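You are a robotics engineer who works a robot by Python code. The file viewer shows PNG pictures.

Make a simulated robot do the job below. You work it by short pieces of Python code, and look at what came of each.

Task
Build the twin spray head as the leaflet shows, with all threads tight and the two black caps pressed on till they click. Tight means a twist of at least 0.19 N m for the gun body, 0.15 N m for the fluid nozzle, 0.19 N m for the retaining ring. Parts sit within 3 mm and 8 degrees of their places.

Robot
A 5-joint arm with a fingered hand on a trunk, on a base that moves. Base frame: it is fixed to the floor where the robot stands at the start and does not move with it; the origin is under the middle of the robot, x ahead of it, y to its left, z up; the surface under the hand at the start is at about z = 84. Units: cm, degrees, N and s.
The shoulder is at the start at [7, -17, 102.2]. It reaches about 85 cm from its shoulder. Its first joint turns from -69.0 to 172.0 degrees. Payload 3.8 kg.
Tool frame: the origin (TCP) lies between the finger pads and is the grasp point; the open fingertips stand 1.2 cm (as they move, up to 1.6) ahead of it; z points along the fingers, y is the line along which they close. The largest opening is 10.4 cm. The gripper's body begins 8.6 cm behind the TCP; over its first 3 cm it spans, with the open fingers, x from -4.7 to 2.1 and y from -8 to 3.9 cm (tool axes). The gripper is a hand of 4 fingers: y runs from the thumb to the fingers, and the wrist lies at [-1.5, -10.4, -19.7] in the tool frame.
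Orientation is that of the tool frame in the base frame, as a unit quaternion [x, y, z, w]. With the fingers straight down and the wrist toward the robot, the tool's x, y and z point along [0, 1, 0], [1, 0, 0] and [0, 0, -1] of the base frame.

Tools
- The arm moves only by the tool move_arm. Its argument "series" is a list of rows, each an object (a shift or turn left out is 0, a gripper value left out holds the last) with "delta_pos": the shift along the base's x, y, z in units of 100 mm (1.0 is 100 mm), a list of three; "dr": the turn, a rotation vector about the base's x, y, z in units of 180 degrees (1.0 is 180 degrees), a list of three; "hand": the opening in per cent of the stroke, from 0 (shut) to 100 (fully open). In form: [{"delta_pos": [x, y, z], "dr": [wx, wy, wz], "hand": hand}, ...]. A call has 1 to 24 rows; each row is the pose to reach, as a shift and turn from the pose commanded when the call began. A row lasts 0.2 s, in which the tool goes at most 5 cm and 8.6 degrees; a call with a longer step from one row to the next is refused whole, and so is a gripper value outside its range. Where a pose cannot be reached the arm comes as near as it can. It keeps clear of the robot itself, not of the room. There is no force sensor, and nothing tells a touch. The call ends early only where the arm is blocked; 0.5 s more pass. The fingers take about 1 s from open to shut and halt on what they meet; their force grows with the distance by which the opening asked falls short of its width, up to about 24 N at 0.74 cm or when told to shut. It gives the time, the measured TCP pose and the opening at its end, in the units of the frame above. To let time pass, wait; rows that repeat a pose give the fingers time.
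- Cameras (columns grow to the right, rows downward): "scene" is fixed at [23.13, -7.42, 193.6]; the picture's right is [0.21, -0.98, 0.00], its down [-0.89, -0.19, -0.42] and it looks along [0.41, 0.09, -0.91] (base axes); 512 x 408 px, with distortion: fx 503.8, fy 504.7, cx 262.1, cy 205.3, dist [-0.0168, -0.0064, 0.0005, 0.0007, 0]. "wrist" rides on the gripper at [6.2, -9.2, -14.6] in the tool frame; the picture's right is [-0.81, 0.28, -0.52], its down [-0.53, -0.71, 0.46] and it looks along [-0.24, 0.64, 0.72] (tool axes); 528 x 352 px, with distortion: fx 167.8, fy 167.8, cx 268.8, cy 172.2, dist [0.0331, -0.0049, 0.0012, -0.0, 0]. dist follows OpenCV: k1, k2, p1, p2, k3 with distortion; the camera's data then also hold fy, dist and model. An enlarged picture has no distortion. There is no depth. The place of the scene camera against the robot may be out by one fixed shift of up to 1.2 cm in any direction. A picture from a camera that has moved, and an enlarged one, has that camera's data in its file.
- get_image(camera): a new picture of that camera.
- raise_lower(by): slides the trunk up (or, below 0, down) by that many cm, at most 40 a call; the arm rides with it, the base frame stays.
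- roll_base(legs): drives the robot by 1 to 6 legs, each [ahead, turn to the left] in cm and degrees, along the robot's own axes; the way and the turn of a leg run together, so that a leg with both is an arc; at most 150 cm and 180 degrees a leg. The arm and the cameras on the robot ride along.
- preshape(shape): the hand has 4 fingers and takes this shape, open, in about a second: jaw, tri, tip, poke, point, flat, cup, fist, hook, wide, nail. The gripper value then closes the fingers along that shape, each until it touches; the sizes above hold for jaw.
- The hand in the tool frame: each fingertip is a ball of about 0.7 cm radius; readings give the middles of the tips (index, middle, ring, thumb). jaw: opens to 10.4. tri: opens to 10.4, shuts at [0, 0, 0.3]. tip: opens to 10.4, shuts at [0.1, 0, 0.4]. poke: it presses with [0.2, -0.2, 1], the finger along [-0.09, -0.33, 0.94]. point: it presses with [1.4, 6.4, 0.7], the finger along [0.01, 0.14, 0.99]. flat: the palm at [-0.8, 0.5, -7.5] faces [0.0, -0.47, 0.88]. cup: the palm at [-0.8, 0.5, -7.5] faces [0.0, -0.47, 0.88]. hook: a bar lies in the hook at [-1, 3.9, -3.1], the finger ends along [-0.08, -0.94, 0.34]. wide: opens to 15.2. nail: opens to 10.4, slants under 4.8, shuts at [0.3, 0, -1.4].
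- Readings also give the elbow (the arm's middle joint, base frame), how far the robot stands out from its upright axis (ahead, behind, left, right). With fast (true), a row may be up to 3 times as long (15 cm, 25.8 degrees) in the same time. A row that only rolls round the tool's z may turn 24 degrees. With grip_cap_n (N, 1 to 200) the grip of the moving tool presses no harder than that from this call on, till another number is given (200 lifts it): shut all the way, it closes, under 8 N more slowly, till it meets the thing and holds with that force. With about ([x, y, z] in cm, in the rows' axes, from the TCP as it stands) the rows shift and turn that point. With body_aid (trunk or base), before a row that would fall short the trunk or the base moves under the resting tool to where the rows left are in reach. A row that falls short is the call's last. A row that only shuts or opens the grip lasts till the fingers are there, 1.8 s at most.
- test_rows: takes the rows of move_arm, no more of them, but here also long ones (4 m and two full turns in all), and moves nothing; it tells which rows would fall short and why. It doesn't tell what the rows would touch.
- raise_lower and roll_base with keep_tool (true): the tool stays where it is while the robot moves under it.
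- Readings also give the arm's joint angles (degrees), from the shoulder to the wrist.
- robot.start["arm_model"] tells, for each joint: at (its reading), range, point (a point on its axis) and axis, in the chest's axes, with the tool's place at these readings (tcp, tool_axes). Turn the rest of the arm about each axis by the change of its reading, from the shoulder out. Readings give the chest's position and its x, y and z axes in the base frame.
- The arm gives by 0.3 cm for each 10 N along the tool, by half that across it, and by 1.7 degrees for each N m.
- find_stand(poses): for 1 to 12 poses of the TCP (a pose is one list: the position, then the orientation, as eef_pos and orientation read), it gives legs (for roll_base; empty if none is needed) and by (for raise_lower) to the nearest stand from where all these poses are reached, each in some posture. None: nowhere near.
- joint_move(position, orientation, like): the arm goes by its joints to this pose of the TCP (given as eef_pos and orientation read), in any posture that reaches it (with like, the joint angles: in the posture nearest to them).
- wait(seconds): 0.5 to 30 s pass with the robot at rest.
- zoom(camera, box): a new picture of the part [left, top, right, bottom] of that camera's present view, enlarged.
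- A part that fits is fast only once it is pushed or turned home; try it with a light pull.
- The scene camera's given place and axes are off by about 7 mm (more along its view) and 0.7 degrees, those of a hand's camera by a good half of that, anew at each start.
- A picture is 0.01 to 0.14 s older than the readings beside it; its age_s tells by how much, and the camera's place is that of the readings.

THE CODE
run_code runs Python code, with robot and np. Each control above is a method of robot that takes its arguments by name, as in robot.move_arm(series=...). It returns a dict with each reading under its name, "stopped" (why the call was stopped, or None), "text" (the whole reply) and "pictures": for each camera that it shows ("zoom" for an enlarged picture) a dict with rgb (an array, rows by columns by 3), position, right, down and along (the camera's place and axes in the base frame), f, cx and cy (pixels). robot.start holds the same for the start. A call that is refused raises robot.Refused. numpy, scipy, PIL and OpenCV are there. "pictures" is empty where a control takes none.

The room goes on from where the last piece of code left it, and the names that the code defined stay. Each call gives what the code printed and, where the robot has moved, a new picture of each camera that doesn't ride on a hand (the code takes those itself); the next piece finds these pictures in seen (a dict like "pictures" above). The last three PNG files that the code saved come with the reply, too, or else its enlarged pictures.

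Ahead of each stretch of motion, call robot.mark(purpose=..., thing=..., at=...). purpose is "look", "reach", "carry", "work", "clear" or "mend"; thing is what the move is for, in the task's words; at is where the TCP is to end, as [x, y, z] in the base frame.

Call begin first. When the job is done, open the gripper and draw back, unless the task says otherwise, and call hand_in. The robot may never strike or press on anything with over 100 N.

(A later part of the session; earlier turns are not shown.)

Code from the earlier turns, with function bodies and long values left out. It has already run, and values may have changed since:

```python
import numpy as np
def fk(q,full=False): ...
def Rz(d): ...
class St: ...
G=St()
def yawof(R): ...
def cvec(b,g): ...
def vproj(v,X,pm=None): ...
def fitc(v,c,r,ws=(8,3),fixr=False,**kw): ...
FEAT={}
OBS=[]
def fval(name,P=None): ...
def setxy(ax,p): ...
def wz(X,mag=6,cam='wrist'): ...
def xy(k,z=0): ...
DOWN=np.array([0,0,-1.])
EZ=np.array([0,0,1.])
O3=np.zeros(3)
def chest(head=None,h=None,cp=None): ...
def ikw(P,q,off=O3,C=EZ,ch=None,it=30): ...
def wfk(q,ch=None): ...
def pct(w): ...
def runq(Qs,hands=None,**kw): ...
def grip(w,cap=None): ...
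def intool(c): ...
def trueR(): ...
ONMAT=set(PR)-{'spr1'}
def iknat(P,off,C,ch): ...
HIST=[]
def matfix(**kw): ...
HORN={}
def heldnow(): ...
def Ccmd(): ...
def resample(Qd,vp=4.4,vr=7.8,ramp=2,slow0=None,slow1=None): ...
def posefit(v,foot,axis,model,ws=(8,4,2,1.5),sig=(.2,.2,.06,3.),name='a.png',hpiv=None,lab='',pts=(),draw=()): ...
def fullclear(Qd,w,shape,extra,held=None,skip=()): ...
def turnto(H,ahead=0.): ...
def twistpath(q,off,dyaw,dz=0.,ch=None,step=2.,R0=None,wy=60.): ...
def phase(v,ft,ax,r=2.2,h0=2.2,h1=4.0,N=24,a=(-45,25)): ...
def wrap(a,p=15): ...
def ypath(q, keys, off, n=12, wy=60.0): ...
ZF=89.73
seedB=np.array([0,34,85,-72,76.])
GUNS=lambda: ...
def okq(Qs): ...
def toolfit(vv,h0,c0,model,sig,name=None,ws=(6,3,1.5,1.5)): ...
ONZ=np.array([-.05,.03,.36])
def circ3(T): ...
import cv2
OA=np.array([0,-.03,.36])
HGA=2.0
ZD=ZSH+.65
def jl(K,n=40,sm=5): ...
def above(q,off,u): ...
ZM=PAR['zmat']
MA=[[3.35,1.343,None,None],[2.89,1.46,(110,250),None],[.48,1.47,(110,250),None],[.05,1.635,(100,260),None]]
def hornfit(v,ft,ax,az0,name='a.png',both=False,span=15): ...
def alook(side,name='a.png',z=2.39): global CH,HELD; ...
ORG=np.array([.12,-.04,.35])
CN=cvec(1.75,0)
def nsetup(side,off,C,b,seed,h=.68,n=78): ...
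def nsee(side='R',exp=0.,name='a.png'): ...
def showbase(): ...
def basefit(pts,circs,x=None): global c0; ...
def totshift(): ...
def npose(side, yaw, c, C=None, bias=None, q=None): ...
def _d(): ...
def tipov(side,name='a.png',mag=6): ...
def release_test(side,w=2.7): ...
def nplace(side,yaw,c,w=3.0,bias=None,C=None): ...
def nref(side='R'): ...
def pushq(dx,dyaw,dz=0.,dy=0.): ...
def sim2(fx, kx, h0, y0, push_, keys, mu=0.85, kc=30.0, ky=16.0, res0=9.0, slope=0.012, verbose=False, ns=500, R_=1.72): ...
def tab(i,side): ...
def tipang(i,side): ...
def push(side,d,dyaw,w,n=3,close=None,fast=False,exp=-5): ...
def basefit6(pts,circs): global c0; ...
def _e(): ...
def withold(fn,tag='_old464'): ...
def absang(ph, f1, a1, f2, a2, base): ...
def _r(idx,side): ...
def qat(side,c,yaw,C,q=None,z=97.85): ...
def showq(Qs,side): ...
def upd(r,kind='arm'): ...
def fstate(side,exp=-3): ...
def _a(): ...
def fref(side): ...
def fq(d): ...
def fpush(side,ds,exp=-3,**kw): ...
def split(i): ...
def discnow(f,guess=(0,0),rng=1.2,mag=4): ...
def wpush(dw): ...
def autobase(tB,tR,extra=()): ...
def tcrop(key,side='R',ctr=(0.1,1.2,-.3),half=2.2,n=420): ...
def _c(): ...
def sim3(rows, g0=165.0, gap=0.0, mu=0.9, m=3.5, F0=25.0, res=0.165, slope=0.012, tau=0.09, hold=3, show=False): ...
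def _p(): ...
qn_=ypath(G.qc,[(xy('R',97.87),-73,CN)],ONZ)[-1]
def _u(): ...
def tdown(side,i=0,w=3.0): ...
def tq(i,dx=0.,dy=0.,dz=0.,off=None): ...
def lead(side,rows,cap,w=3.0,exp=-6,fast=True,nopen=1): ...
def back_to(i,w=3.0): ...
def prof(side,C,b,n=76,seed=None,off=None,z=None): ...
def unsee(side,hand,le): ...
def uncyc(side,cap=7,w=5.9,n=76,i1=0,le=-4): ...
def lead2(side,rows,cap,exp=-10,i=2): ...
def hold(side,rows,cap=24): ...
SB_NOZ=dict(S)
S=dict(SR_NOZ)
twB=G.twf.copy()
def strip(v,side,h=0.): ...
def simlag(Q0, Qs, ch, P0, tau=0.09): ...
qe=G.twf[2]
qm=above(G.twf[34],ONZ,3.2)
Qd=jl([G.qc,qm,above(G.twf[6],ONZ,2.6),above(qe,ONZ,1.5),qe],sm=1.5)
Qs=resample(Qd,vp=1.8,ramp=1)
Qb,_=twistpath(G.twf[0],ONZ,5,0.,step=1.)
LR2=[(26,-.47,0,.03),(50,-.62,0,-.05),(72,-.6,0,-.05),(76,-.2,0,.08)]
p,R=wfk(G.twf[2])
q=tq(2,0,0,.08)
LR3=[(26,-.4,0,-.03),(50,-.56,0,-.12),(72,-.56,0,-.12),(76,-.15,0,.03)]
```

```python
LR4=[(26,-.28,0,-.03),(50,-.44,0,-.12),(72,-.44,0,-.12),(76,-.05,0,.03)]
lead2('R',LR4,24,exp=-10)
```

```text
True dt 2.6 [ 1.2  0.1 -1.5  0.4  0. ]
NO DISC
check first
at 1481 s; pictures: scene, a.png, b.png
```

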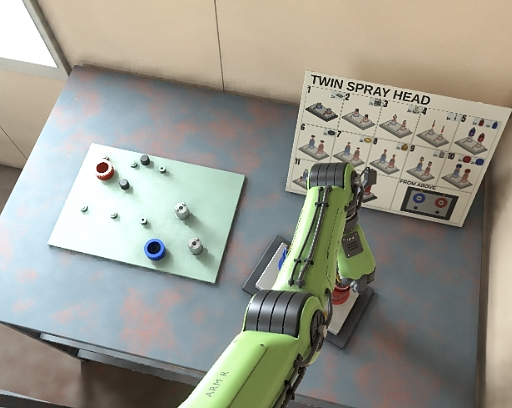

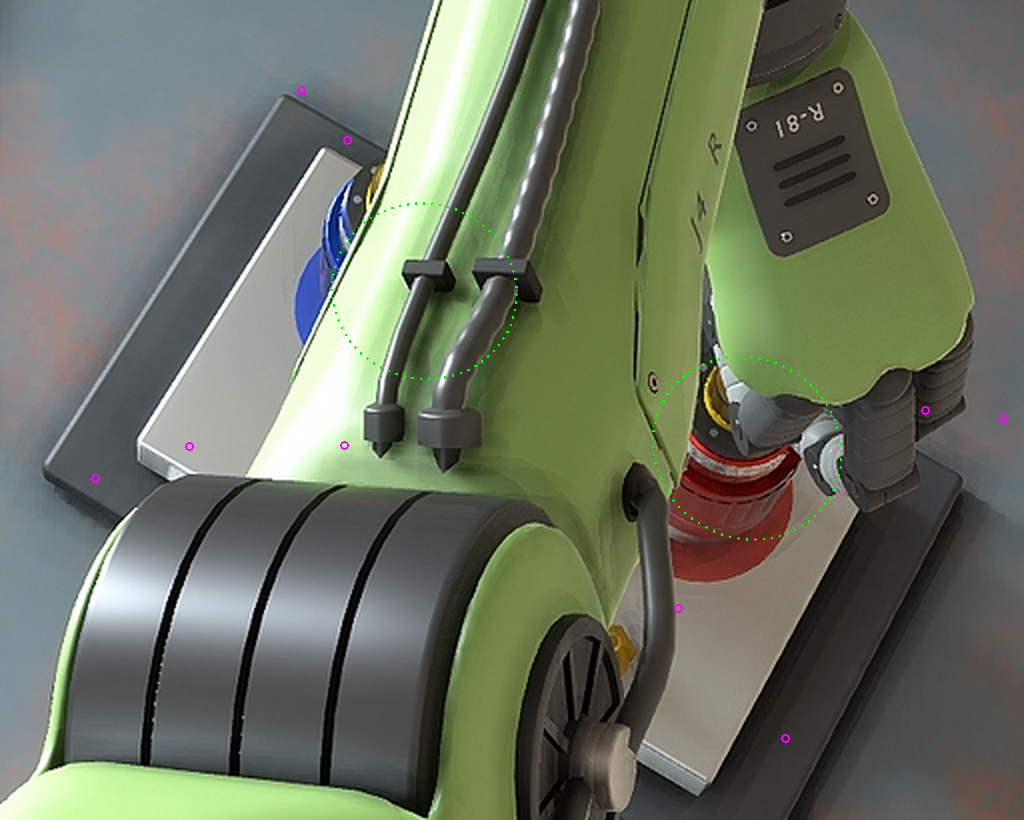

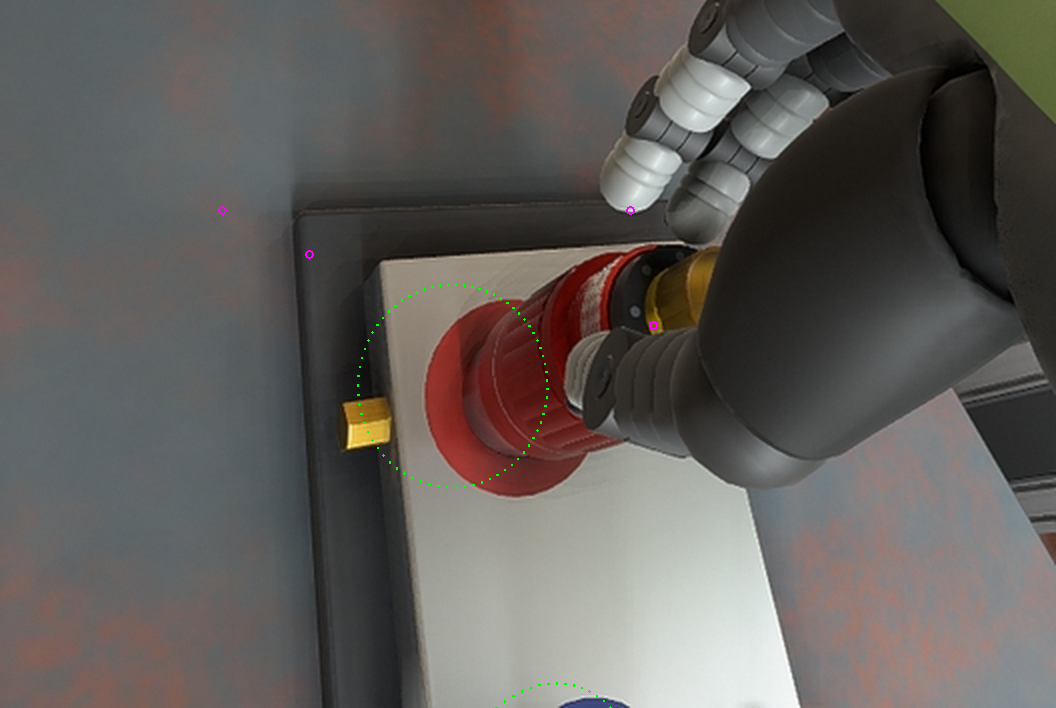

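```python
print(G.st['fingertips'],G.st['opening'],G.p-G.cmd[0])
tR,vR=discnow('discR',(-1.5,1.2));tB,vB=discnow('discB',(-.4,1.1))
c,r=fval('discR');t=fitc(G.vs_,tR['c'],r,ws=(8,2));print('scene',(t['c']-c).round(2),t['n'],t['rms'],t['r']-r)
Pn=np.r_[tR['c'][:2],97.85];c=intool(Pn);T=np.array(G.st['fingertips'])[[0,1,3]];print('c',c,'rho',np.linalg.norm(T[:,:2]-c[:2],axis=1))
```

```text
[[0.87, 2.1, 0.32], [-0.89, 2.27, 0.37], [-2.45, -0.66, -5.58], [-0.01, -2.08, 0.34]] 2.56 [ 0.489 -0.01   0.203]
discR [-1.5   1.21] 64 0.19 -0.007
discB [-0.75  0.94] 59 0.21 -0.009
scene [-1.61  1.27  0.  ] 40 0.2855892734298414 -0.04486308608251166
c [-1.78   0.556  0.423] rho [3.067 1.932 3.175]
at 1481 s; pictures: 3414_zoom.png, 3415_zoom.png
```

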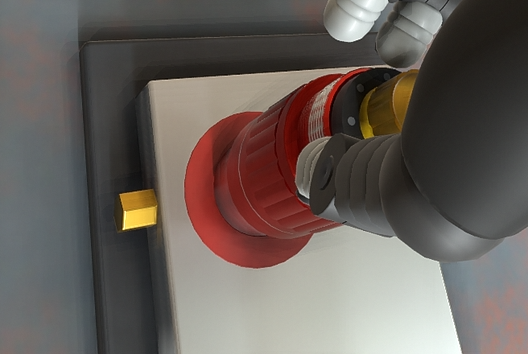

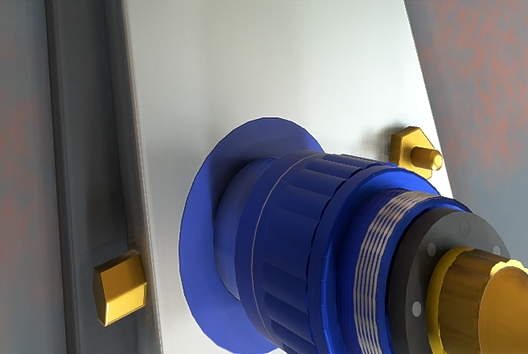

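```python
autobase(tB,tR,extra=[(G.vs_,'discR')]);G.bias=np.array([.33,-.08,.28])
nsetup('R',ONZ,CN,np.array([.37,-.12,.25]),qn_)
robot.mark(purpose='mend',thing='fluid nozzle (red side; check after the slip)',at=[float(x) for x in xy('R',101.3)])
p,R=wfk(G.qc);y=yawof(R);C_=R.T@DOWN;P0=p+R@ONZ+G.bias
qu=ypath(G.qc,[(P0+[0,0,2.6],y+8,C_)],ONZ)[-1];qa=above(G.twf[10],ONZ,3.0)
Qd=jl([G.qc,qu,above(G.twf[40],ONZ,3.1),qa],sm=1.5);Qs=resample(Qd,vp=2.2,ramp=1);print(len(Qs),fullclear(Qd,3.0,'tri',GUNS()))
for q in Qs: p,R=wfk(q);print((p+R@ONZ+G.bias-xy('R',0)).round(2),round(yawof(R)),end=' ')
runq(Qs);nsee('R',-5)
```

```text
[-1.13  1.07 -4.11] []
[-1.13  1.08 -4.11] []
total [-0.76  0.38] -9.1 [59.649 -5.77   0.   ] [ 55.909 -16.121   0.   ] -109.33755644342935
path 79 4.1 yaw0 -69.2 [  34.   28.   41. -111.  143.]
11 {'gunR': (0.25, 0.0)}
[ 1.46 -1.27 98.92] -141 [  1.34  -1.19 100.42] -134 [  1.14  -1.04 100.53] -127 [  0.78  -0.72 100.66] -120 [  0.27  -0.24 100.87] -112 [  0.04  -0.1  100.89] -105 [  0.07  -0.19 100.81] -98 [  0.07  -0.19 100.79] -91 [  0.02  -0.08 100.84] -84 [ -0.02   0.01 100.88] -80 [ -0.04   0.04 100.9 ] -79 d -7.7 tot -1512.0 q 1.0 f-tot -1.9(8) -0.1(5) z~-1507 c [-0.28  0.05  3.4 ] rho [2.52 2.3  2.36] ang [ 60. 105. -83.] tips [ 0.97  2.24  0.42 -0.89  2.27  0.37  0.01 -2.29  0.34] op 3.06 bias [ 0.6  -0.13  0.27] yaw -79.8 t 1483.6
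at 1484 s; pictures: scene, a.png
```

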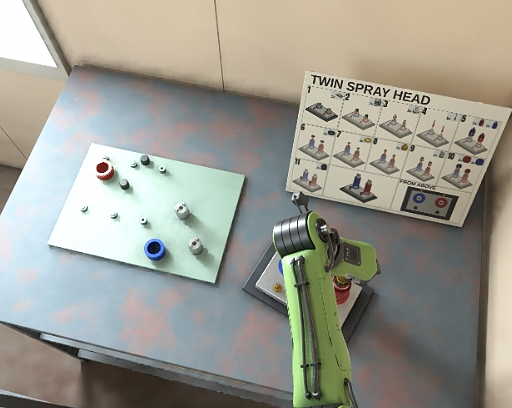

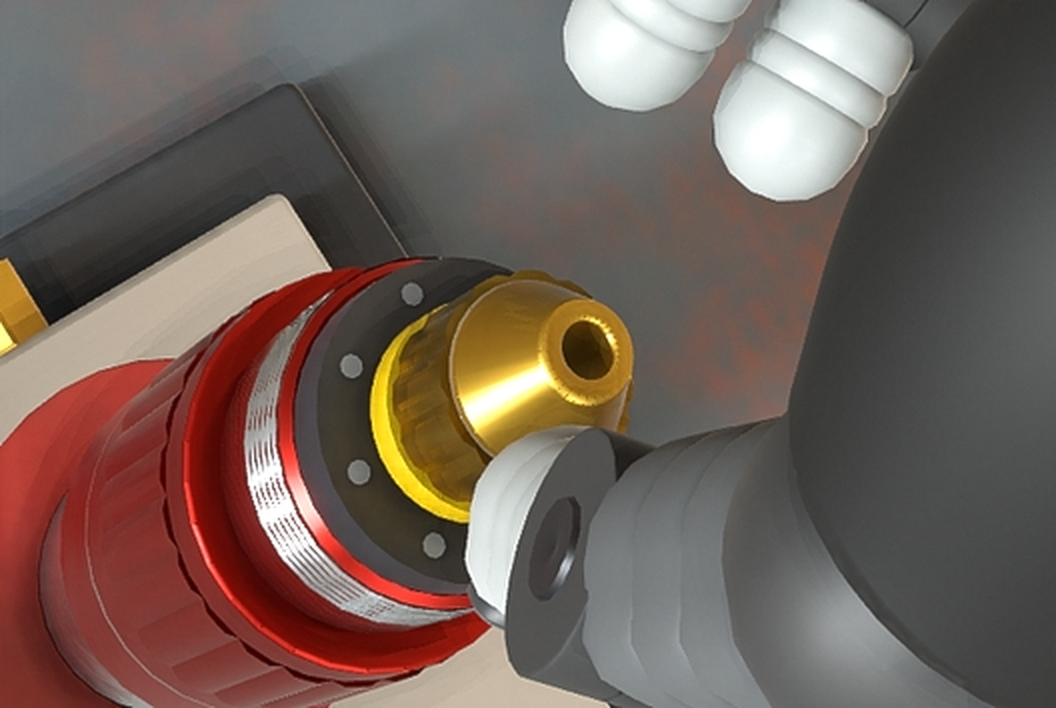

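```python
def dotaz(o):
    v=o['v'];ax=FEAT[o['f']][0];side=ax[0];suf=ax[1:]
    d=xy('R'+suf)-xy('B'+suf);pa=np.degrees(np.arctan2(d[1],d[0]))
    c=xy(ax,ZD);a=np.radians(np.arange(0,360,.5));rr=np.linspace(1.15,1.6,19)
    X=c+np.stack([rr[:,None]*np.cos(a),rr[:,None]*np.sin(a),0*rr[:,None]*a],-1);U=vproj(v,X.reshape(-1,3)).reshape(len(rr),len(a),2).astype(np.float32)
    m=cv2.remap(np.asarray(v['rgb']).astype(np.float32),U[...,0],U[...,1],cv2.INTER_LINEAR)
    ca=np.degrees(np.arctan2(*(np.array(v['position'])-c)[[1,0]]));w=abs(wrap(np.degrees(a)-ca,360))<55
    g=m.min(2);g=g-np.median(g[:,w],axis=1)[:,None];g=np.clip(g,0,60);z=(g[4:14,w]*np.exp(8j*a[w])).sum()
    return round((np.degrees(np.angle(z))/8-pa)%45,1),round(abs(z)/g[4:14,w].sum(),2),round((phase(v,xy(ax,ZF),EZ)[0]-pa)%15,1),phase(v,xy(ax,ZF),EZ)[1],round(ca)
for side in 'RB':
    for o in OBS:
        k=o['v']['key']
        if o['f'].startswith('disc'+side) and not isinstance(k,str) and (k in (489,490,494,541,542,545,548,550,552) and side=='R' or side=='B' and k in(526,527,529,531,533,535,537,539)): print(side,k,dotaz(o))
```

```text
R 489 (np.float64(1.2), np.float64(0.9), np.float64(4.9), np.float64(0.37), 75)
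R 490 (np.float64(44.7), np.float64(0.72), np.float64(4.8), np.float64(0.51), 74)
R 494 (np.float64(38.7), np.float64(0.18), np.float64(4.7), np.float64(0.44), 69)
R 541 (np.float64(45.0), np.float64(0.9), np.float64(5.0), np.float64(0.3), 73)
R 542 (np.float64(36.4), np.float64(0.17), np.float64(4.5), np.float64(0.46), 73)
R 545 (np.float64(40.5), np.float64(0.56), np.float64(4.7), np.float64(0.48), 69)
R 548 (np.float64(40.6), np.float64(0.56), np.float64(4.5), np.float64(0.46), 74)
R 550 (np.float64(42.2), np.float64(0.73), np.float64(4.6), np.float64(0.49), 75)
R 552 (np.float64(37.6), np.float64(0.89), np.float64(2.9), np.float64(0.46), 64)
B 526 (np.float64(18.9), np.float64(0.11), np.float64(12.3), np.float64(0.6), 82)
B 527 (np.float64(36.9), np.float64(0.22), np.float64(12.4), np.float64(0.62), 82)
B 529 (np.float64(37.5), np.float64(0.12), np.float64(12.4), np.float64(0.61), 83)
B 531 (np.float64(36.1), np.float64(0.11), np.float64(12.3), np.float64(0.62), 83)
B 533 (np.float64(34.7), np.float64(0.15), np.float64(12.4), np.float64(0.62), 82)
B 535 (np.float64(34.7), np.float64(0.07), np.float64(12.5), np.float64(0.61), 83)
B 537 (np.float64(34.4), np.float64(0.15), np.float64(12.7), np.float64(0.57), 82)
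B 539 (np.float64(24.9), np.float64(0.86), np.float64(12.7), np.float64(0.45), 45)
at 1484 s; pictures: none, as the robot has not moved
```

```python
def prof2(side,H,back,C,z,off,seed,n=76):
    cp=G.cp.copy();hm=np.radians((H+G.head)/2);cp[:2]-=back*np.array([np.cos(hm),np.sin(hm)]);ch=chest(H,cp=cp)
    q0,e=ikw(xy(side,z)-[.35,-.13,.25],seed,off,C,ch);Qd,res=twistpath(q0,off,-n,-.03,ch=ch,step=1.)
    L=np.array([np.degrees((wfk(q,ch)[1].T@DOWN)[1]) for q in Qd[::12]]);print(side,H,back,'yaw0 %.1f'%yawof(wfk(q0,ch)[1]),len(Qd),L.round(1),q0.round(),Qd[-1].round(),Qd[:,3].min().round())
for H,back in ((28,0),(29,0),(28,1.2),(28.5,1.2),(28,2)): prof2('B',H,back,cvec(2.8,0),97.87,ONZ,seedB)
for H,back in ((18,0),(19,0),(18,1.2),(18.5,1.2),(19,1.2),(18.5,2)): prof2('R',H,back,cvec(2.5,0),96.7,ORG,qn_)
print(twB[0].round(),twB[76].round(),np.array([np.degrees((fk(q)[1].T@DOWN)[1]) for q in twB[::12]]).round(1))
```

```text
B 28 0 yaw0 -56.8 71 [2.8 4.3 5.1 5.1 4.2 2.6] [  1.  34.  90. -88.  85.] [  26.   28.   57. -113.  136.] -113.0
B 29 0 yaw0 -63.5 61 [2.8 3.8 4.1 3.6 2.3 0.3] [  2.  34.  89. -92.  91.] [  24.   29.   60. -113.  134.] -113.0
B 28 1.2 yaw0 -53.1 77 [2.8 4.6 5.7 6.1 5.6 4.3 2.3] [  2.  34.  89. -85.  81.] [  29.   27.   52. -111.  137.] -111.0
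B 28.5 1.2 yaw0 -55.5 77 [2.8 4.4 5.3 5.5 4.8 3.4 1.2] [  2.  34.  88. -87.  84.] [  30.   27.   49. -111.  139.] -111.0
B 28 2 yaw0 -50.9 77 [2.8 4.8 6.1 6.7 6.4 5.3 3.5] [  3.  34.  88. -84.  79.] [  30.   27.   51. -110.  135.] -110.0
R 18 0 yaw0 -63.0 77 [2.5 4.3 5.4 5.7 5.2 4.  2.1] [  1.  34.  87. -82.  82.] [  29.   27.   49. -108.  137.] -108.0
R 19 0 yaw0 -68.3 77 [2.5 3.9 4.6 4.5 3.7 2.1 0. ] [  2.  34.  86. -85.  87.] [  32.   28.   42. -108.  141.] -109.0
R 18 1.2 yaw0 -59.6 77 [2.5 4.5 6.  6.6 6.5 5.6 3.9] [  3.  34.  85. -80.  78.] [  30.   27.   48. -106.  134.] -106.0
R 18.5 1.2 yaw0 -61.6 77 [2.5 4.4 5.6 6.2 5.9 4.8 3.1] [  3.  34.  85. -81.  80.] [  31.   28.   46. -107.  136.] -107.0
R 19 1.2 yaw0 -63.8 77 [2.5 4.2 5.3 5.6 5.2 4.  2.1] [  3.  34.  84. -83.  83.] [  32.   28.   44. -107.  137.] -107.0
R 18.5 2 yaw0 -59.3 77 [2.5 4.6 6.  6.8 6.7 5.8 4.3] [  3.  34.  84. -80.  78.] [  31.   28.   46. -105.  133.] -105.0
[  3.  34.  87. -87.  85.] [  32.   28.   46. -111.  140.] [2.8 4.3 5.2 5.3 4.5 3.  0.9]
at 1484 s; pictures: none, as the robot has not moved
```

```python
S=dict(SB_NOZ);S['ph']+=-.58-4.11
robot.mark(purpose='reach',thing='fluid nozzle (blue side)',at=[float(x) for x in xy('B',98.2)])
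sv=(G.head,G.cR.copy(),G.cp.copy());hm=np.radians(24.);G.cp=G.cp-1.3*np.array([np.cos(hm),np.sin(hm),0]);G.head=28.6;G.cR=Rz(28.6)
try:
    nsetup('B',ONZ,cvec(2.8,0),np.array([.37,-.2,.2]),seedB);qa=above(G.twf[2],ONZ,3.2)
finally: G.head,G.cR,G.cp=sv
Qd=jl([G.qc,qa],sm=1);Qs=resample(Qd,vp=3.,ramp=1);print([(wfk(q)[0]+G.bias).round(1).tolist() for q in Qs],fullclear(Qd,3.0,'tri',GUNS()))
runq(Qs);turnto(28.6,ahead=-1.3);nsee('B',0)
```

```text
path 79 3.0 yaw0 -55.5 [  32.   27.   47. -112.  141.]
[[56.4, -15.7, 101.3], [56.7, -14.9, 101.4], [56.8, -14.5, 101.5], [56.9, -14.4, 101.5]] {'gunR': (0.82, 0.7)}
base [ -0.16   15.93  148.272] 28.82 t 1485.8 q-qc [ 1.26 -0.03 -1.34 -0.06 -0.1 ]
d -0.3 tot -1502.1 q 1.0 f-tot 3.9(10) -5.0(6) z~-1440 c [-0.46  0.15  3.59] rho [2.53 2.16 2.49] ang [ 56. 101. -79.] tips [ 0.97  2.24  0.42 -0.89  2.27  0.37  0.01 -2.29  0.34] op 3.06 bias [ 0.68 -0.09  0.22] yaw -58.1 t 1485.8
at 1486 s; pictures: scene, a.png
```

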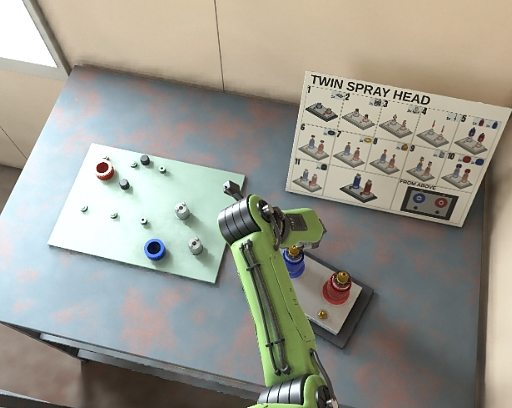

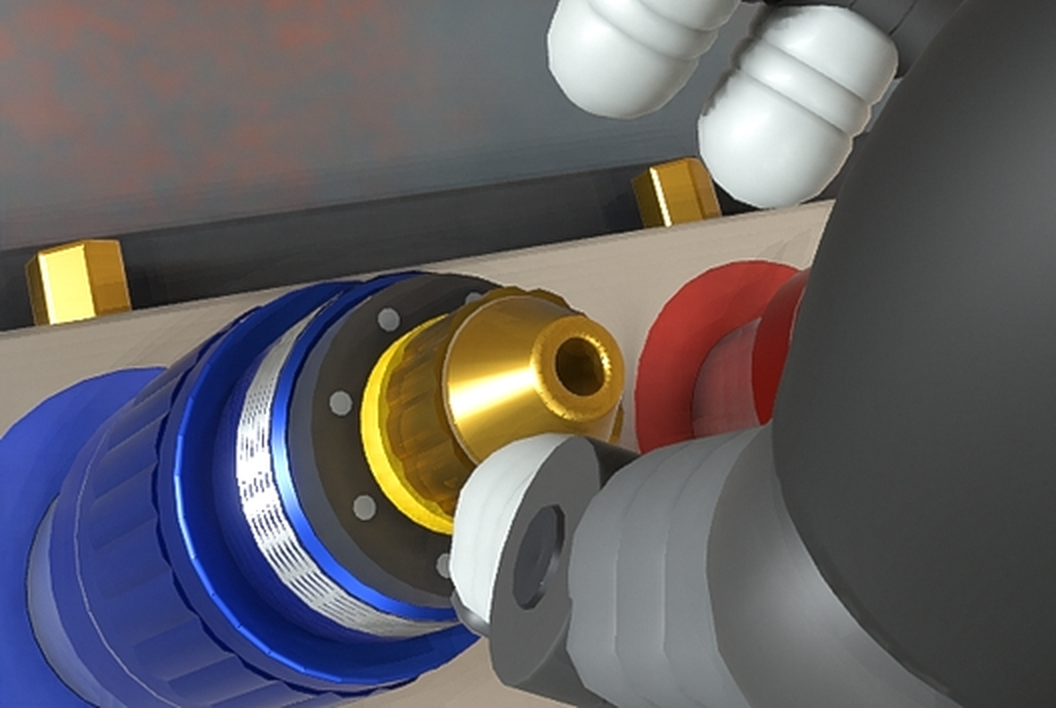

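```python
G.freeze=True
nsetup('B',ONZ,cvec(2.8,0),np.array([.6,-.12,.18]),seedB)
qe=G.twf[2];Qd=jl([G.qc,above(qe,ONZ,2.2),qe],sm=2);runq(resample(Qd,vp=1.8,ramp=1));S['i']=2;nsee('B',0);print(G.cp,G.head,G.st['chest position'],G.st['robot x, y, heading'])
```

```text
path 79 3.8 yaw0 -57.1 [  32.   27.   46. -112.  142.]
d -0.5 tot -1502.6 q 0.99 f-tot 4.8(11) -4.5(8) z~-1426 c [-0.04  0.07  0.46] rho [2.4  2.36 2.36] ang [ 65. 111. -89.] tips [ 0.97  2.24  0.42 -0.89  2.27  0.37  0.01 -2.29  0.34] op 3.06 bias [ 0.57 -0.09  0.26] yaw -59.7 t 1487.7
[ -0.16   15.93  148.272] 28.81531194164606 [-0.17, 16.11, 148.32] [-0.26, 16.45, 28.9]
at 1488 s; pictures: scene, a.png
```

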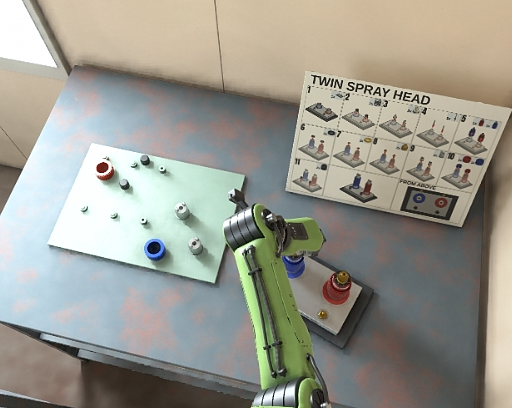

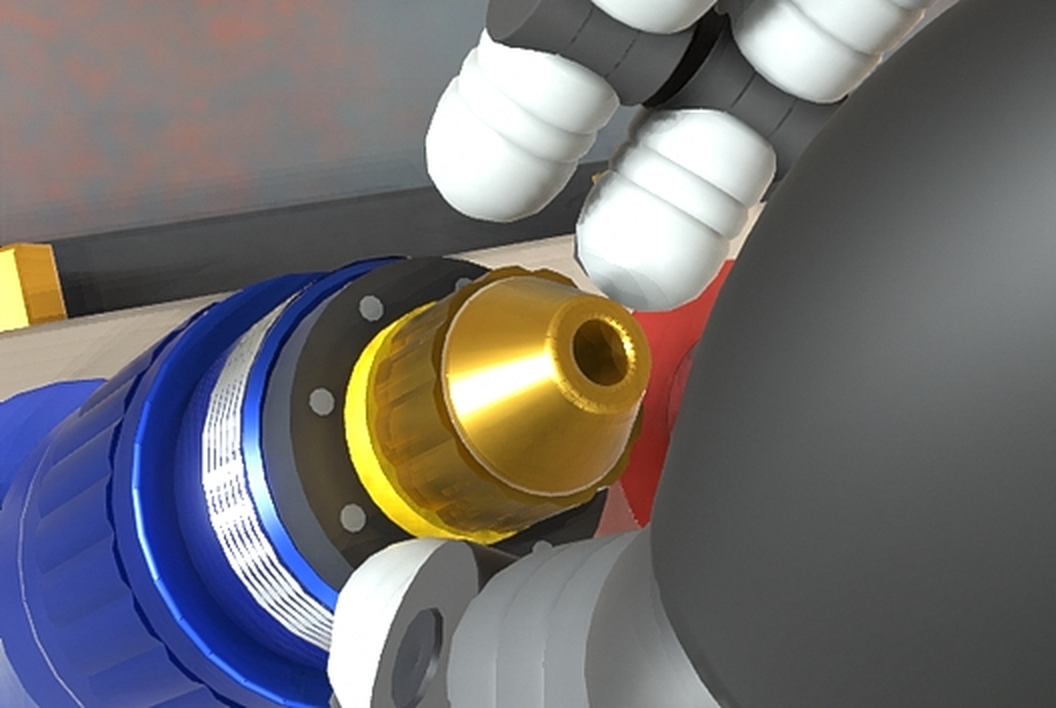

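```python
robot.mark(purpose='work',thing='fluid nozzle (blue side; tighten)',at=[float(x) for x in xy('B',98.2)])
def lead2(side,rows,cap,exp=-10,i=2,b=None):
    b=G.bias[:2].copy();sv=(S['tot'],S['ph']);lead(side,rows,cap,exp=exp);c=intool(xy(side,97.85));S['tot'],S['ph']=sv
    ok=any(o['f']=='disc'+side and o['v']['key']==len(G.log) for o in OBS)
    if ok and np.linalg.norm(c[:2])<.5 and np.linalg.norm(G.bias[:2]-b)<.45:
        back_to(i);nsee(side,exp);print(dotaz([o for o in OBS if o['f']=='disc'+side][-1]))
    else: print('check first')
print(dotaz([o for o in OBS if o['f']=='discB'][-1]))
LR5=[(26,-.42,0,-.05),(50,-.48,0,-.15),(72,-.45,0,-.15),(76,-.08,0,0)]
lead2('B',LR5,24,exp=-10)
```

```text
(np.float64(17.7), np.float64(0.28), np.float64(12.2), np.float64(0.62), 84)
True dt 2.3 [ 1.7  0.2 -2.5  0.6  0.2]
d 1.2 tot -1501.4 q 0.72 f-tot 4.1(13) 5.6(18) z~-1464 c [0.02 0.07 0.51] rho [2.05 2.13 2.08] ang [  65.  115. -100.] tips [ 0.88  1.93  0.42 -0.87  2.    0.23 -0.35 -1.97  0.18] op 2.7 bias [ 0.63 -0.09  0.31] yaw -134.1 t 1490.0
d 0.0 tot -1502.6 q 0.99 f-tot 4.7(13) -5.3(6) z~-1433 c [-0.07  0.15  0.51] rho [2.28 2.24 2.46] ang [ 65. 110. -87.] tips [ 0.9   2.21  0.43 -0.82  2.26  0.3   0.05 -2.31  0.28] op 3.09 bias [ 0.55 -0.01  0.31] yaw -59.8 t 1492.7
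(np.float64(18.2), np.float64(0.35), np.float64(12.3), np.float64(0.64), 84)
at 1493 s; pictures: scene, a.png
```

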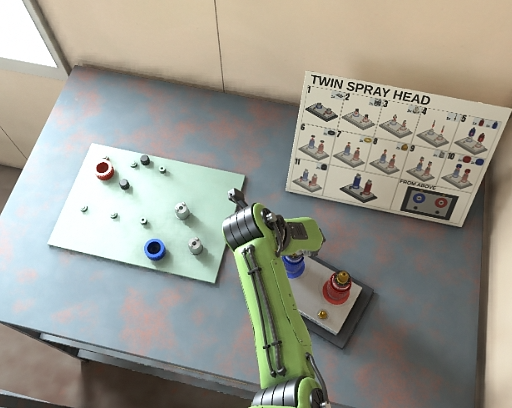

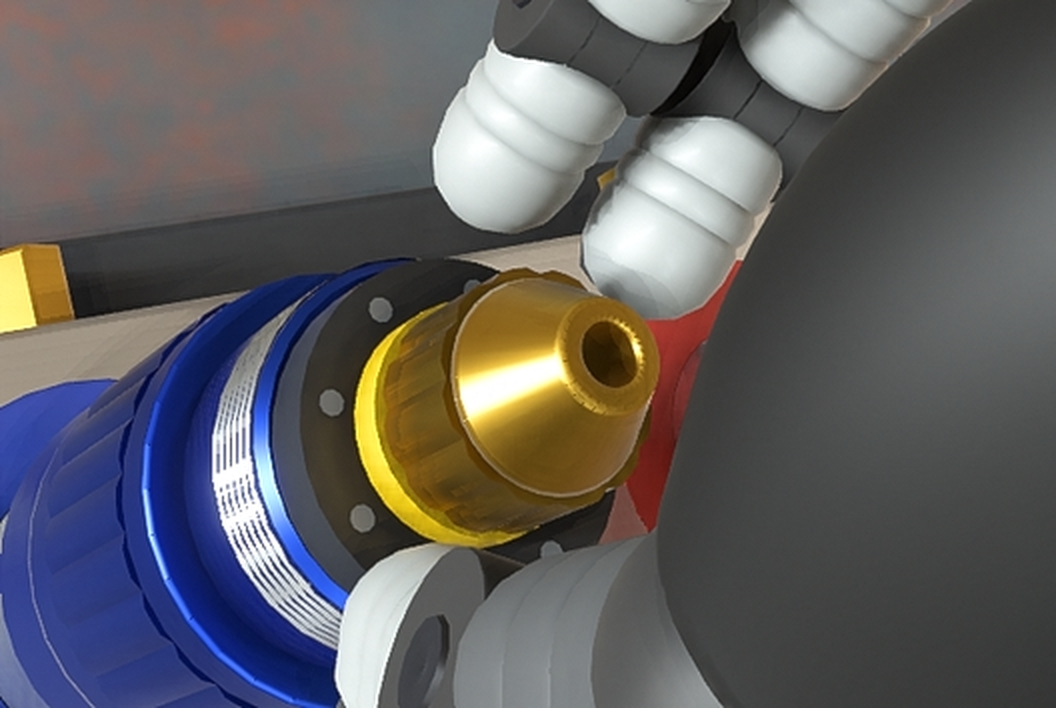

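```python
SB_NOZ=dict(S);bm=np.array([.5,-.1,.3])
def yw(P,C,H,off=OA,seed=None):
    ch=chest(H);q=iknat(P-bm,off,C,ch) if seed is None else ikw(P-bm,seed,off,C,ch)[0]
    return (None,None) if q is None else (yawof(wfk(q,ch)[1]),q)
print(G.pax,HORN)
for b in (0,1,2,3,4,5):
    C=cvec(b,0);yp,q=yw(xy('air2',ZM+HGA),C,G.head);yb,q2=yw(xy('B',ZD+HGA),C,G.head,seed=seedB)
    print('air2',b,round(yp,1),round(yb,1),'horn err %.1f'%wrap(HORN['air2']+yb-yp-G.pax,180),q.round(),q2.round())
for Hp in (G.head,19.5):
  for b in (0,2,4):
    C=cvec(b,0);yp,q=yw(xy('air1',ZM+HGA),C,Hp);yb,q2=yw(xy('R',ZD+HGA),C,19.5,seed=qn_)
    print('air1',Hp,b,round(yp,1),round(yb,1),'horn err %.1f'%wrap(HORN['air1']+yb-yp-G.pax,180),q.round(),q2.round())
```

```text
-109.33755644342935 {'air1': np.float64(151.6775180165429), 'air2': np.float64(-35.96005643646253)}
air2 0 13.9 -45.8 horn err 13.7 [ 33.   9.  30. -27.  12.] [ -2.  36.  93. -82.  79.]
air2 1 13.5 -50.5 horn err 9.4 [ 34.   9.  28. -27.  13.] [ -0.  36.  92. -85.  82.]
air2 2 13.2 -55.8 horn err 4.4 [ 35.   9.  27. -28.  13.] [  2.  35.  90. -88.  85.]
air2 3 12.8 -62.2 horn err -1.6 [ 37.   9.  24. -28.  13.] [  4.  34.  88. -92.  89.]
air2 4 12.5 -70.9 horn err -10.0 [ 38.   9.  21. -28.  13.] [  7.  33.  85. -96.  95.]
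air2 5 12.2 -86.8 horn err -25.6 [ 41.   9.  17. -27.  13.] [  12.   32.   80. -103.  106.]
air1 28.81531194164606 0 11.3 -59.0 horn err 10.8 [ 10.  12.  66. -41.  19.] [ -0.  36.  90. -83.  81.]
air1 28.81531194164606 2 10.0 -69.7 horn err 1.3 [ 11.  12.  66. -43.  20.] [  4.  35.  87. -90.  87.]
air1 28.81531194164606 4 8.6 -88.4 horn err -16.0 [ 12.  11.  65. -46.  21.] [ 10.  33.  80. -99. 100.]
air1 19.5 0 14.2 -59.0 horn err 7.8 [ 16.   3.  59. -38.   5.] [ -0.  36.  90. -83.  81.]
air1 19.5 2 13.9 -69.7 horn err -2.6 [ 17.   3.  58. -41.   6.] [  4.  35.  87. -90.  87.]
air1 19.5 4 13.5 -88.4 horn err -20.9 [ 19.   3.  57. -43.   6.] [ 10.  33.  80. -99. 100.]
at 1493 s; pictures: none, as the robot has not moved
```

```python
CA=cvec(2.7,0);Pg=xy('air2',ZM+HGA+.05);qg=iknat(Pg-bm,OA,CA,chest());print(qg)
robot.mark(purpose='reach',thing='air cap',at=[float(x) for x in Pg+[0,0,.36]])
qu=above(G.qc,ONZ,3.0);qv=ikw(np.array([60.5,-1.5,101.6]),qu,O3,EZ)[0];qv2=ikw(np.array([64.5,13.,96.]),qg,O3,EZ)[0]
qa=ikw(Pg-bm+[0,0,5.2],qg,OA,CA)[0];qb=ikw(Pg-bm+[0,0,2.6],qg,OA,CA)[0]
Qd=jl([G.qc,qu,qv,qv2,qa,qb],sm=3.5);print(fullclear(Qd[:12],3.0,'tri',GUNS()),fullclear(Qd[12:],4.4,'tri',GUNS()))
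Qs=resample(Qd,vp=4.0,slow0=(1.5,2),slow1=(2.,1.7));print(len(Qs),okq(Qs)['text'][:30])
runq(Qs,[None]*2+[pct(4.4)]*(len(Qs)-2));matfix()
f0=xy('air2',ZM+.02);v=wz(f0+[0,0,2],4.5);ft,ax=posefit(v,f0,EZ,MA,name='a.png',sig=(.25,.25,.03,.5));az=hornfit(v,ft,ax,HORN['air2'],name='b.png',both=True);print(ft,intool(ft+[0,0,HGA+2.6]),G.bias)
```

```text
[ 35.988   8.886  25.508 -28.2    12.826]
{'gunB': (0.07, 0.0)} {'air2': (0.67, 0.99), 'gunB': (1.14, 0.07)}
14 every row is in reach
fingerti
fix [('ringRI', 0.2), ('cap1C', 0.3)] no []
bias [0.833 0.09  0.275] rot [ 0.07  0.15 -0.84] q-qc [ 2.24  0.17 -3.48  1.02  0.33] vc [-0.05 -0.06 -0.  ]
 moved [-0.01   0.022 -0.007] piv [-0.013  0.02  -0.007] axis [-0.002 -0.001  1.   ] tilt 0.1 inliers [49, 43, 57, 40] []
horn az -36.5  off line 72.9 score 11.52/6.26
[67.839 21.599 84.715] [-0.099 -0.397  0.39 ] [0.833 0.09  0.275]
at 1496 s; pictures: scene, a.png, b.png
```

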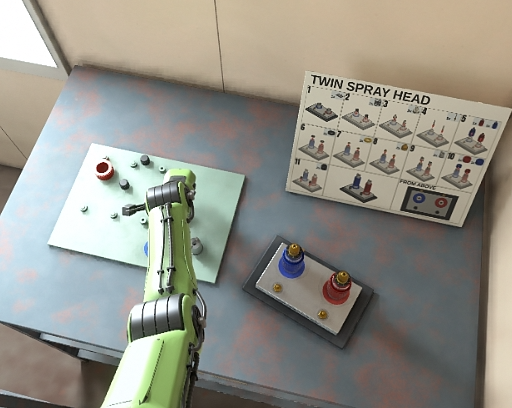

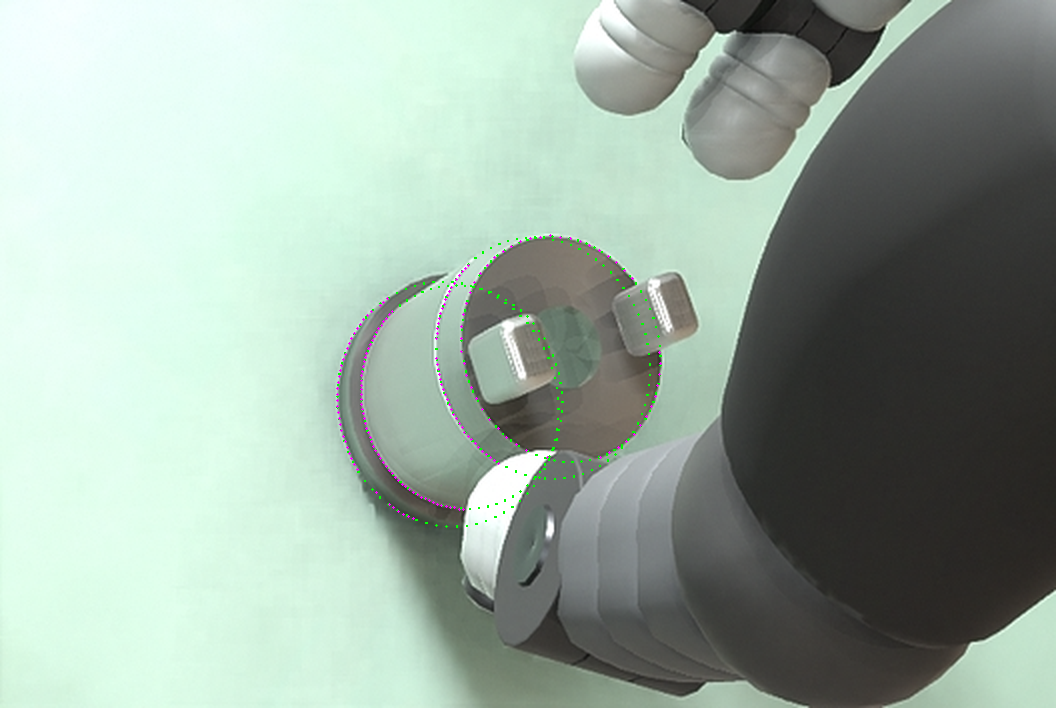

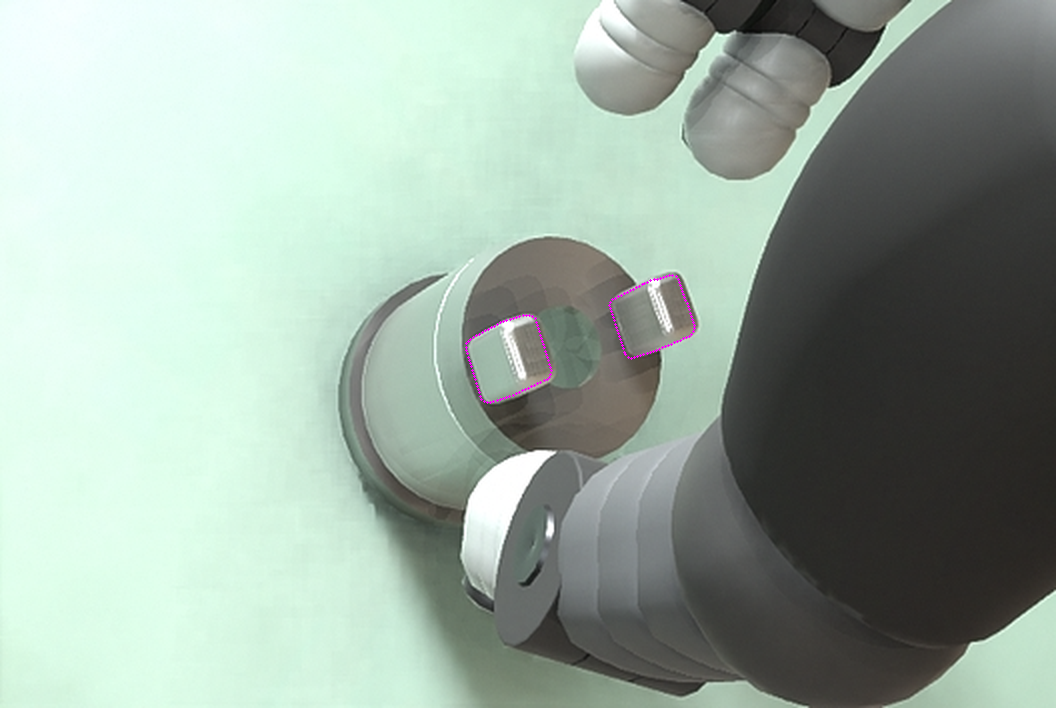

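```python
L=[l for l in G.log if l['time_s']>=1485.7];print(np.array([l['chest position'] for l in L]),[round(np.degrees(np.arctan2(l['chest axes'][0][1],l['chest axes'][0][0])),2) for l in L],G.cp,G.head)
for h in HIST[-6:]: print(h[0],(h[2]-h[1]).round(2),(wfk(h[2])[0]-h[3]).round(2),(h[4]-h[3]).round(2),(np.array(G.log[h[0]-1]['eef_pos'])-h[3]).round(2))
```

```text
[[ -0.16  15.93 148.2 ]
 [ -0.17  16.11 148.32]
 [ -0.14  16.07 148.31]
 [ -0.17  16.12 148.32]
 [ -0.19  16.14 148.32]] [np.float64(28.82), np.float64(28.77), np.float64(28.76), np.float64(28.76), np.float64(28.76)] [ -0.16   15.93  148.272] 28.81531194164606
552 [ 1.13 -0.01 -0.92 -0.07 -0.02] [3.96 8.88 0.27] [ 0.6  -0.13  0.27] [ 0.61 -0.02  0.18]
554 [ 1.26 -0.03 -1.34 -0.06 -0.1 ] [ 0.6  -0.09  0.17] [ 0.68 -0.09  0.22] [0.65 0.05 0.18]
555 [ 0.95  0.02 -0.99 -0.14 -0.09] [ 0.44 -0.1   0.14] [ 0.57 -0.09  0.26] [ 0.55 -0.07  0.13]
556 [ 1.7   0.22 -2.47  0.62  0.2 ] [ 0.51 -0.12  0.27] [ 0.63 -0.09  0.31] [0.69 0.   0.27]
557 [ 1.15  0.02 -1.09 -0.34 -0.29] [ 0.49 -0.1   0.21] [ 0.55 -0.01  0.31] [0.52 0.02 0.23]
558 [ 2.24  0.17 -3.48  1.02  0.33] [0.79 0.02 0.22] [0.83 0.09 0.27] [0.86 0.06 0.29]
at 1496 s; pictures: none, as the robot has not moved
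```

```python
setxy('air2',ft);HORN['air2']=az;Pg=xy('air2',ZM+HGA+.05)
qg=ikw(Pg-G.bias,qg,OA,CA)[0];Qd=jl([G.qc,ikw(Pg-G.bias+[0,0,1.5],qg,OA,CA)[0],qg],sm=1.5);runq(resample(Qd,vp=1.5,ramp=1));matfix();print(intool(Pg))
assert np.linalg.norm(intool(Pg)[:2]-OA[:2])<.22
grip(0,7);yp=yawof(trueR())
robot.mark(purpose='carry',thing='air cap',at=[float(x) for x in xy('B',ZD+2.4)])
HELD=OA+CA*2.05;CH=CA.copy();matfix();ft,ax=heldnow();v=wz(ft+ax*2,4.5);HELD,CH=toolfit(v,HELD,CH,MA,(.15,.15,.05,3),name='a.png');ft,ax=heldnow();az=hornfit(v,ft,ax,HORN['air2'],name='b.png',both=True);HREL=az-yawof(trueR());print(HELD,CH,ft,ax,HREL)
```

```text
fix [('ringRI', 0.2), ('cap1C', 0.5)] no []
bias [0.699 0.101 0.262] rot [ 0.21  0.26 -0.82] q-qc [ 2.61  0.15 -4.66  1.8   0.36] vc [ 0.03 -0.02  0.02]
[-0.041  0.1    0.34 ]
opening 2.53 [[0.85, 2.0, 0.35], [-0.86, 2.05, 0.43], [-2.53, -0.71, -6.05], [-0.04, -1.83, 0.28]]
fix [('ringRI', 0.2), ('cap1C', 0.5)] no []
bias [0.724 0.096 0.239] rot [ 0.21  0.28 -0.85] q-qc [ 2.81  0.15 -4.86  1.9   0.36] vc [ 0.03 -0.01  0.01]
horn az -42.5  off line 66.9 score 5.96/4.19
[-0.064  0.144  2.396] [-0.011  0.037  0.999] [67.807 21.568 84.674] [0.013 0.009 1.   ] -54.3787390388586
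at 1499 s; pictures: scene, a.png, b.png
```

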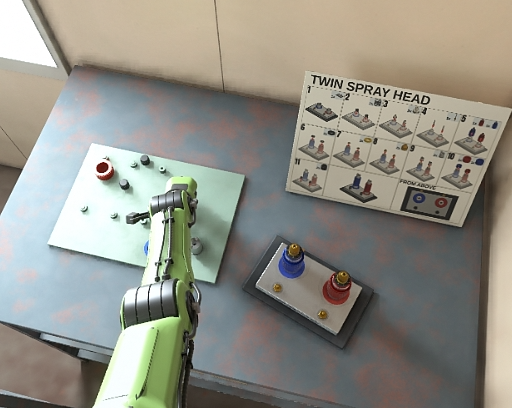

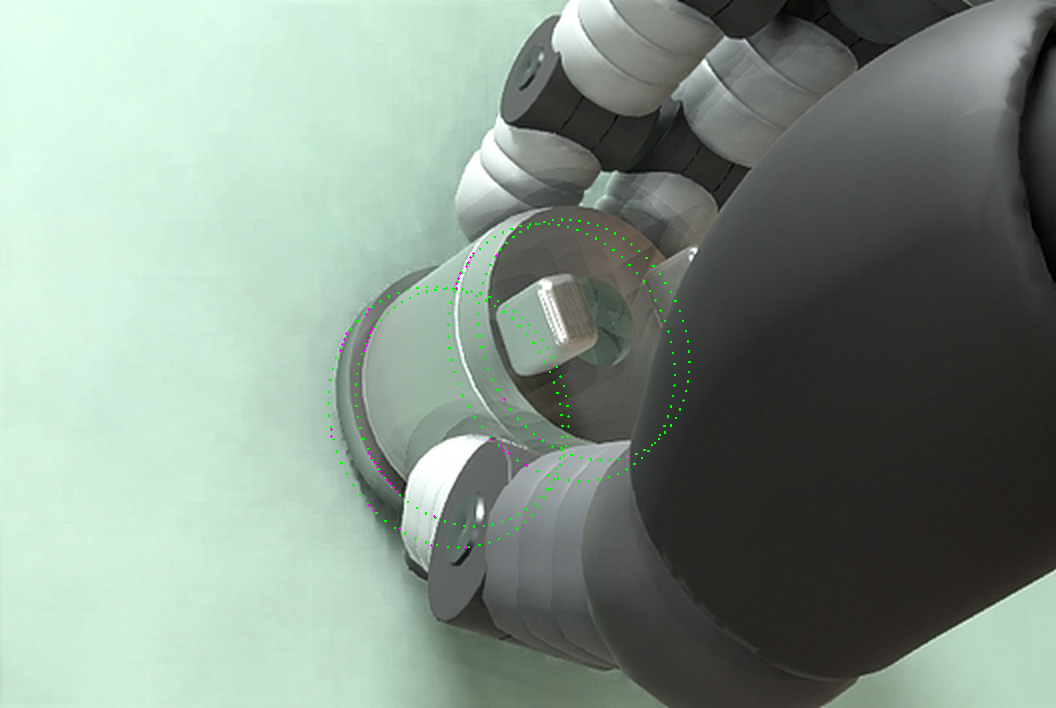

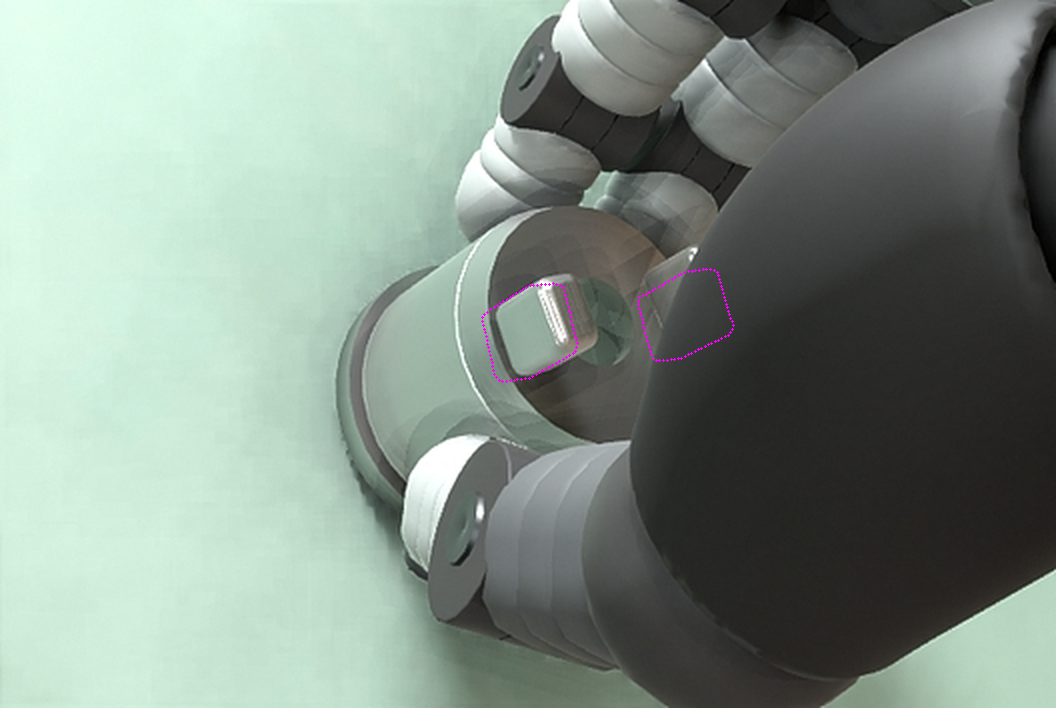

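```python
T=np.array(G.st['fingertips'])[[0,1,3]];print(circ3(T))
for y0 in (.25,.32,.4):
    h,c=toolfit(v,np.array([-.05,y0,2.39]),CA,MA,(.15,.15,.05,3),name='a.png');print(h,c)
```

```text
(array([-0.059,  0.193]), np.float64(2.022809060648824))
[-0.044  0.294  2.343] [-0.001  0.026  1.   ]
[-0.045  0.294  2.346] [-0.001  0.026  1.   ]
[-0.047  0.298  2.352] [-0.001  0.025  1.   ]
at 1499 s; pictures: a.png
```

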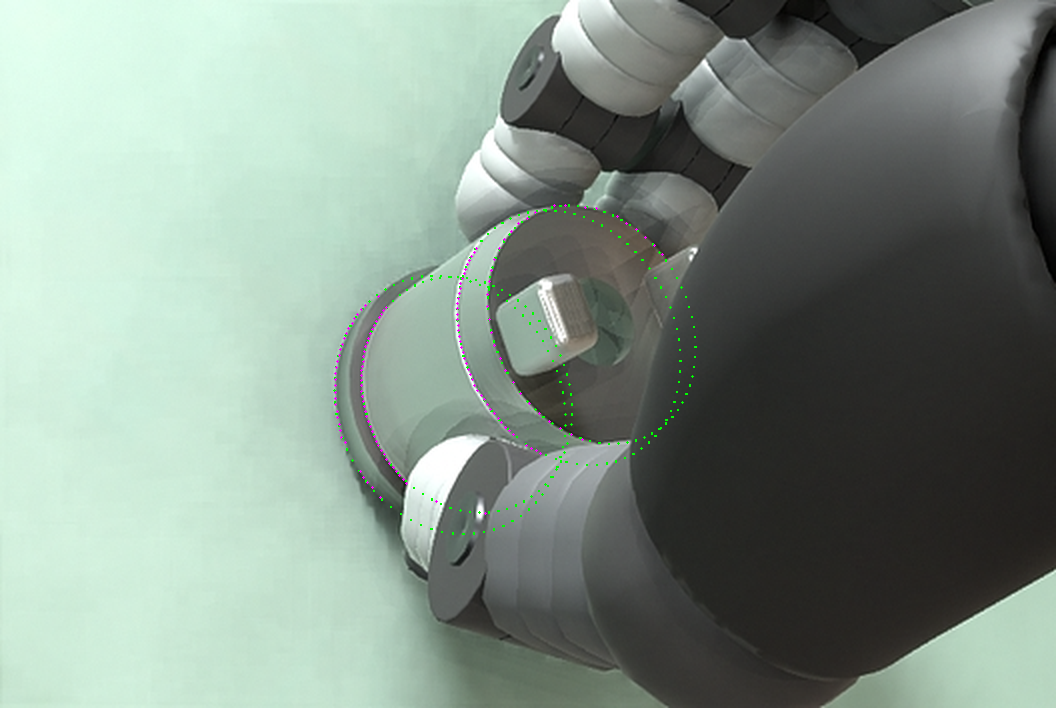

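```python
HELD,CH=h,c;ft,ax=heldnow();az=hornfit(v,ft,ax,HORN['air2'],name=None,both=True);HREL=az-yawof(trueR());yb=G.pax-HREL+.6;print(HREL,yb)
ONMAT.discard('air2');C_=Ccmd();bB=np.array([.58,-.07,.25])
qe=ikw(xy('B',ZD)-bB,seedB,HELD,C_)[0];print('natural',yawof(wfk(qe)[1]))
G.bias=bB.copy();qt=ypath(qe,[(xy('B',100.2),yb,C_)],HELD)[-1];qt2=above(qt,HELD,.8)
qu=ikw(wfk(G.qc)[0]+[0,0,5.5],G.qc,O3,G.cmd[1].T@DOWN)[0];qv2=ikw(np.array([64.5,12.,96.]),qu,HELD,C_)[0];qv=ikw(np.array([60.3,-1.5,101.]),qt,HELD,C_)[0]
Qd=jl([G.qc,qu,qv2,qv,qt2,qt],sm=3);print(fullclear(Qd,2.5,'tri',GUNS(),held=[(.3,.4),(1.5,1.6),(3,1.5)]))
Qs=resample(Qd,vp=4.0,slow0=(1.,1.5),slow1=(1.5,1.5));print(len(Qs),okq(Qs)['text'][:30])
for q in Qs[-6:]: p,R=wfk(q);print((p+R@HELD+G.bias-xy('B',0)).round(2),round(yawof(R)),end=' ')
runq(Qs);ft,ax=alook('B',z=HELD[2]);az=hornfit(G.v,ft,ax,G.pax,name='b.png',both=True);print(az-yawof(trueR()))
```

```text
horn az -36.0  off line 73.4 score 8.29/4.68
-47.88670465783254 -60.85085178559681
natural -50.41034765377802
{'table': (0.22, 0.0), 'gunB': (0.57, 0.99), 'air1': (3.59, 0.0)}
14 every row is in reach
fingerti
[ 2.53  7.91 99.33] -31 [  1.68   5.4  100.57] -39 [  1.     3.31 101.13] -46 [  0.47   1.54 101.02] -54 [  0.05   0.16 100.63] -60 [  0.    0.  100.2] -61 fix [('discB', 0.2)] no ['discR']
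bias [ 0.558 -0.038  0.345] rot [ 0.02 -0.21 -0.68] q-qc [ 0.93  0.1  -0.88 -0.09 -0.  ] vc [ 0.01 -0.01 -0.05]
HELD [-0.091  0.283  2.337] [-0.025  0.044  0.999] foot off [-0.062  0.023  3.481] [0.01  0.035 0.999] yaw -61.5 2.46
horn az -107.8  off line 1.5 score 8.30/6.21
-46.309404289223515
at 1502 s; pictures: scene, a.png, b.png
```

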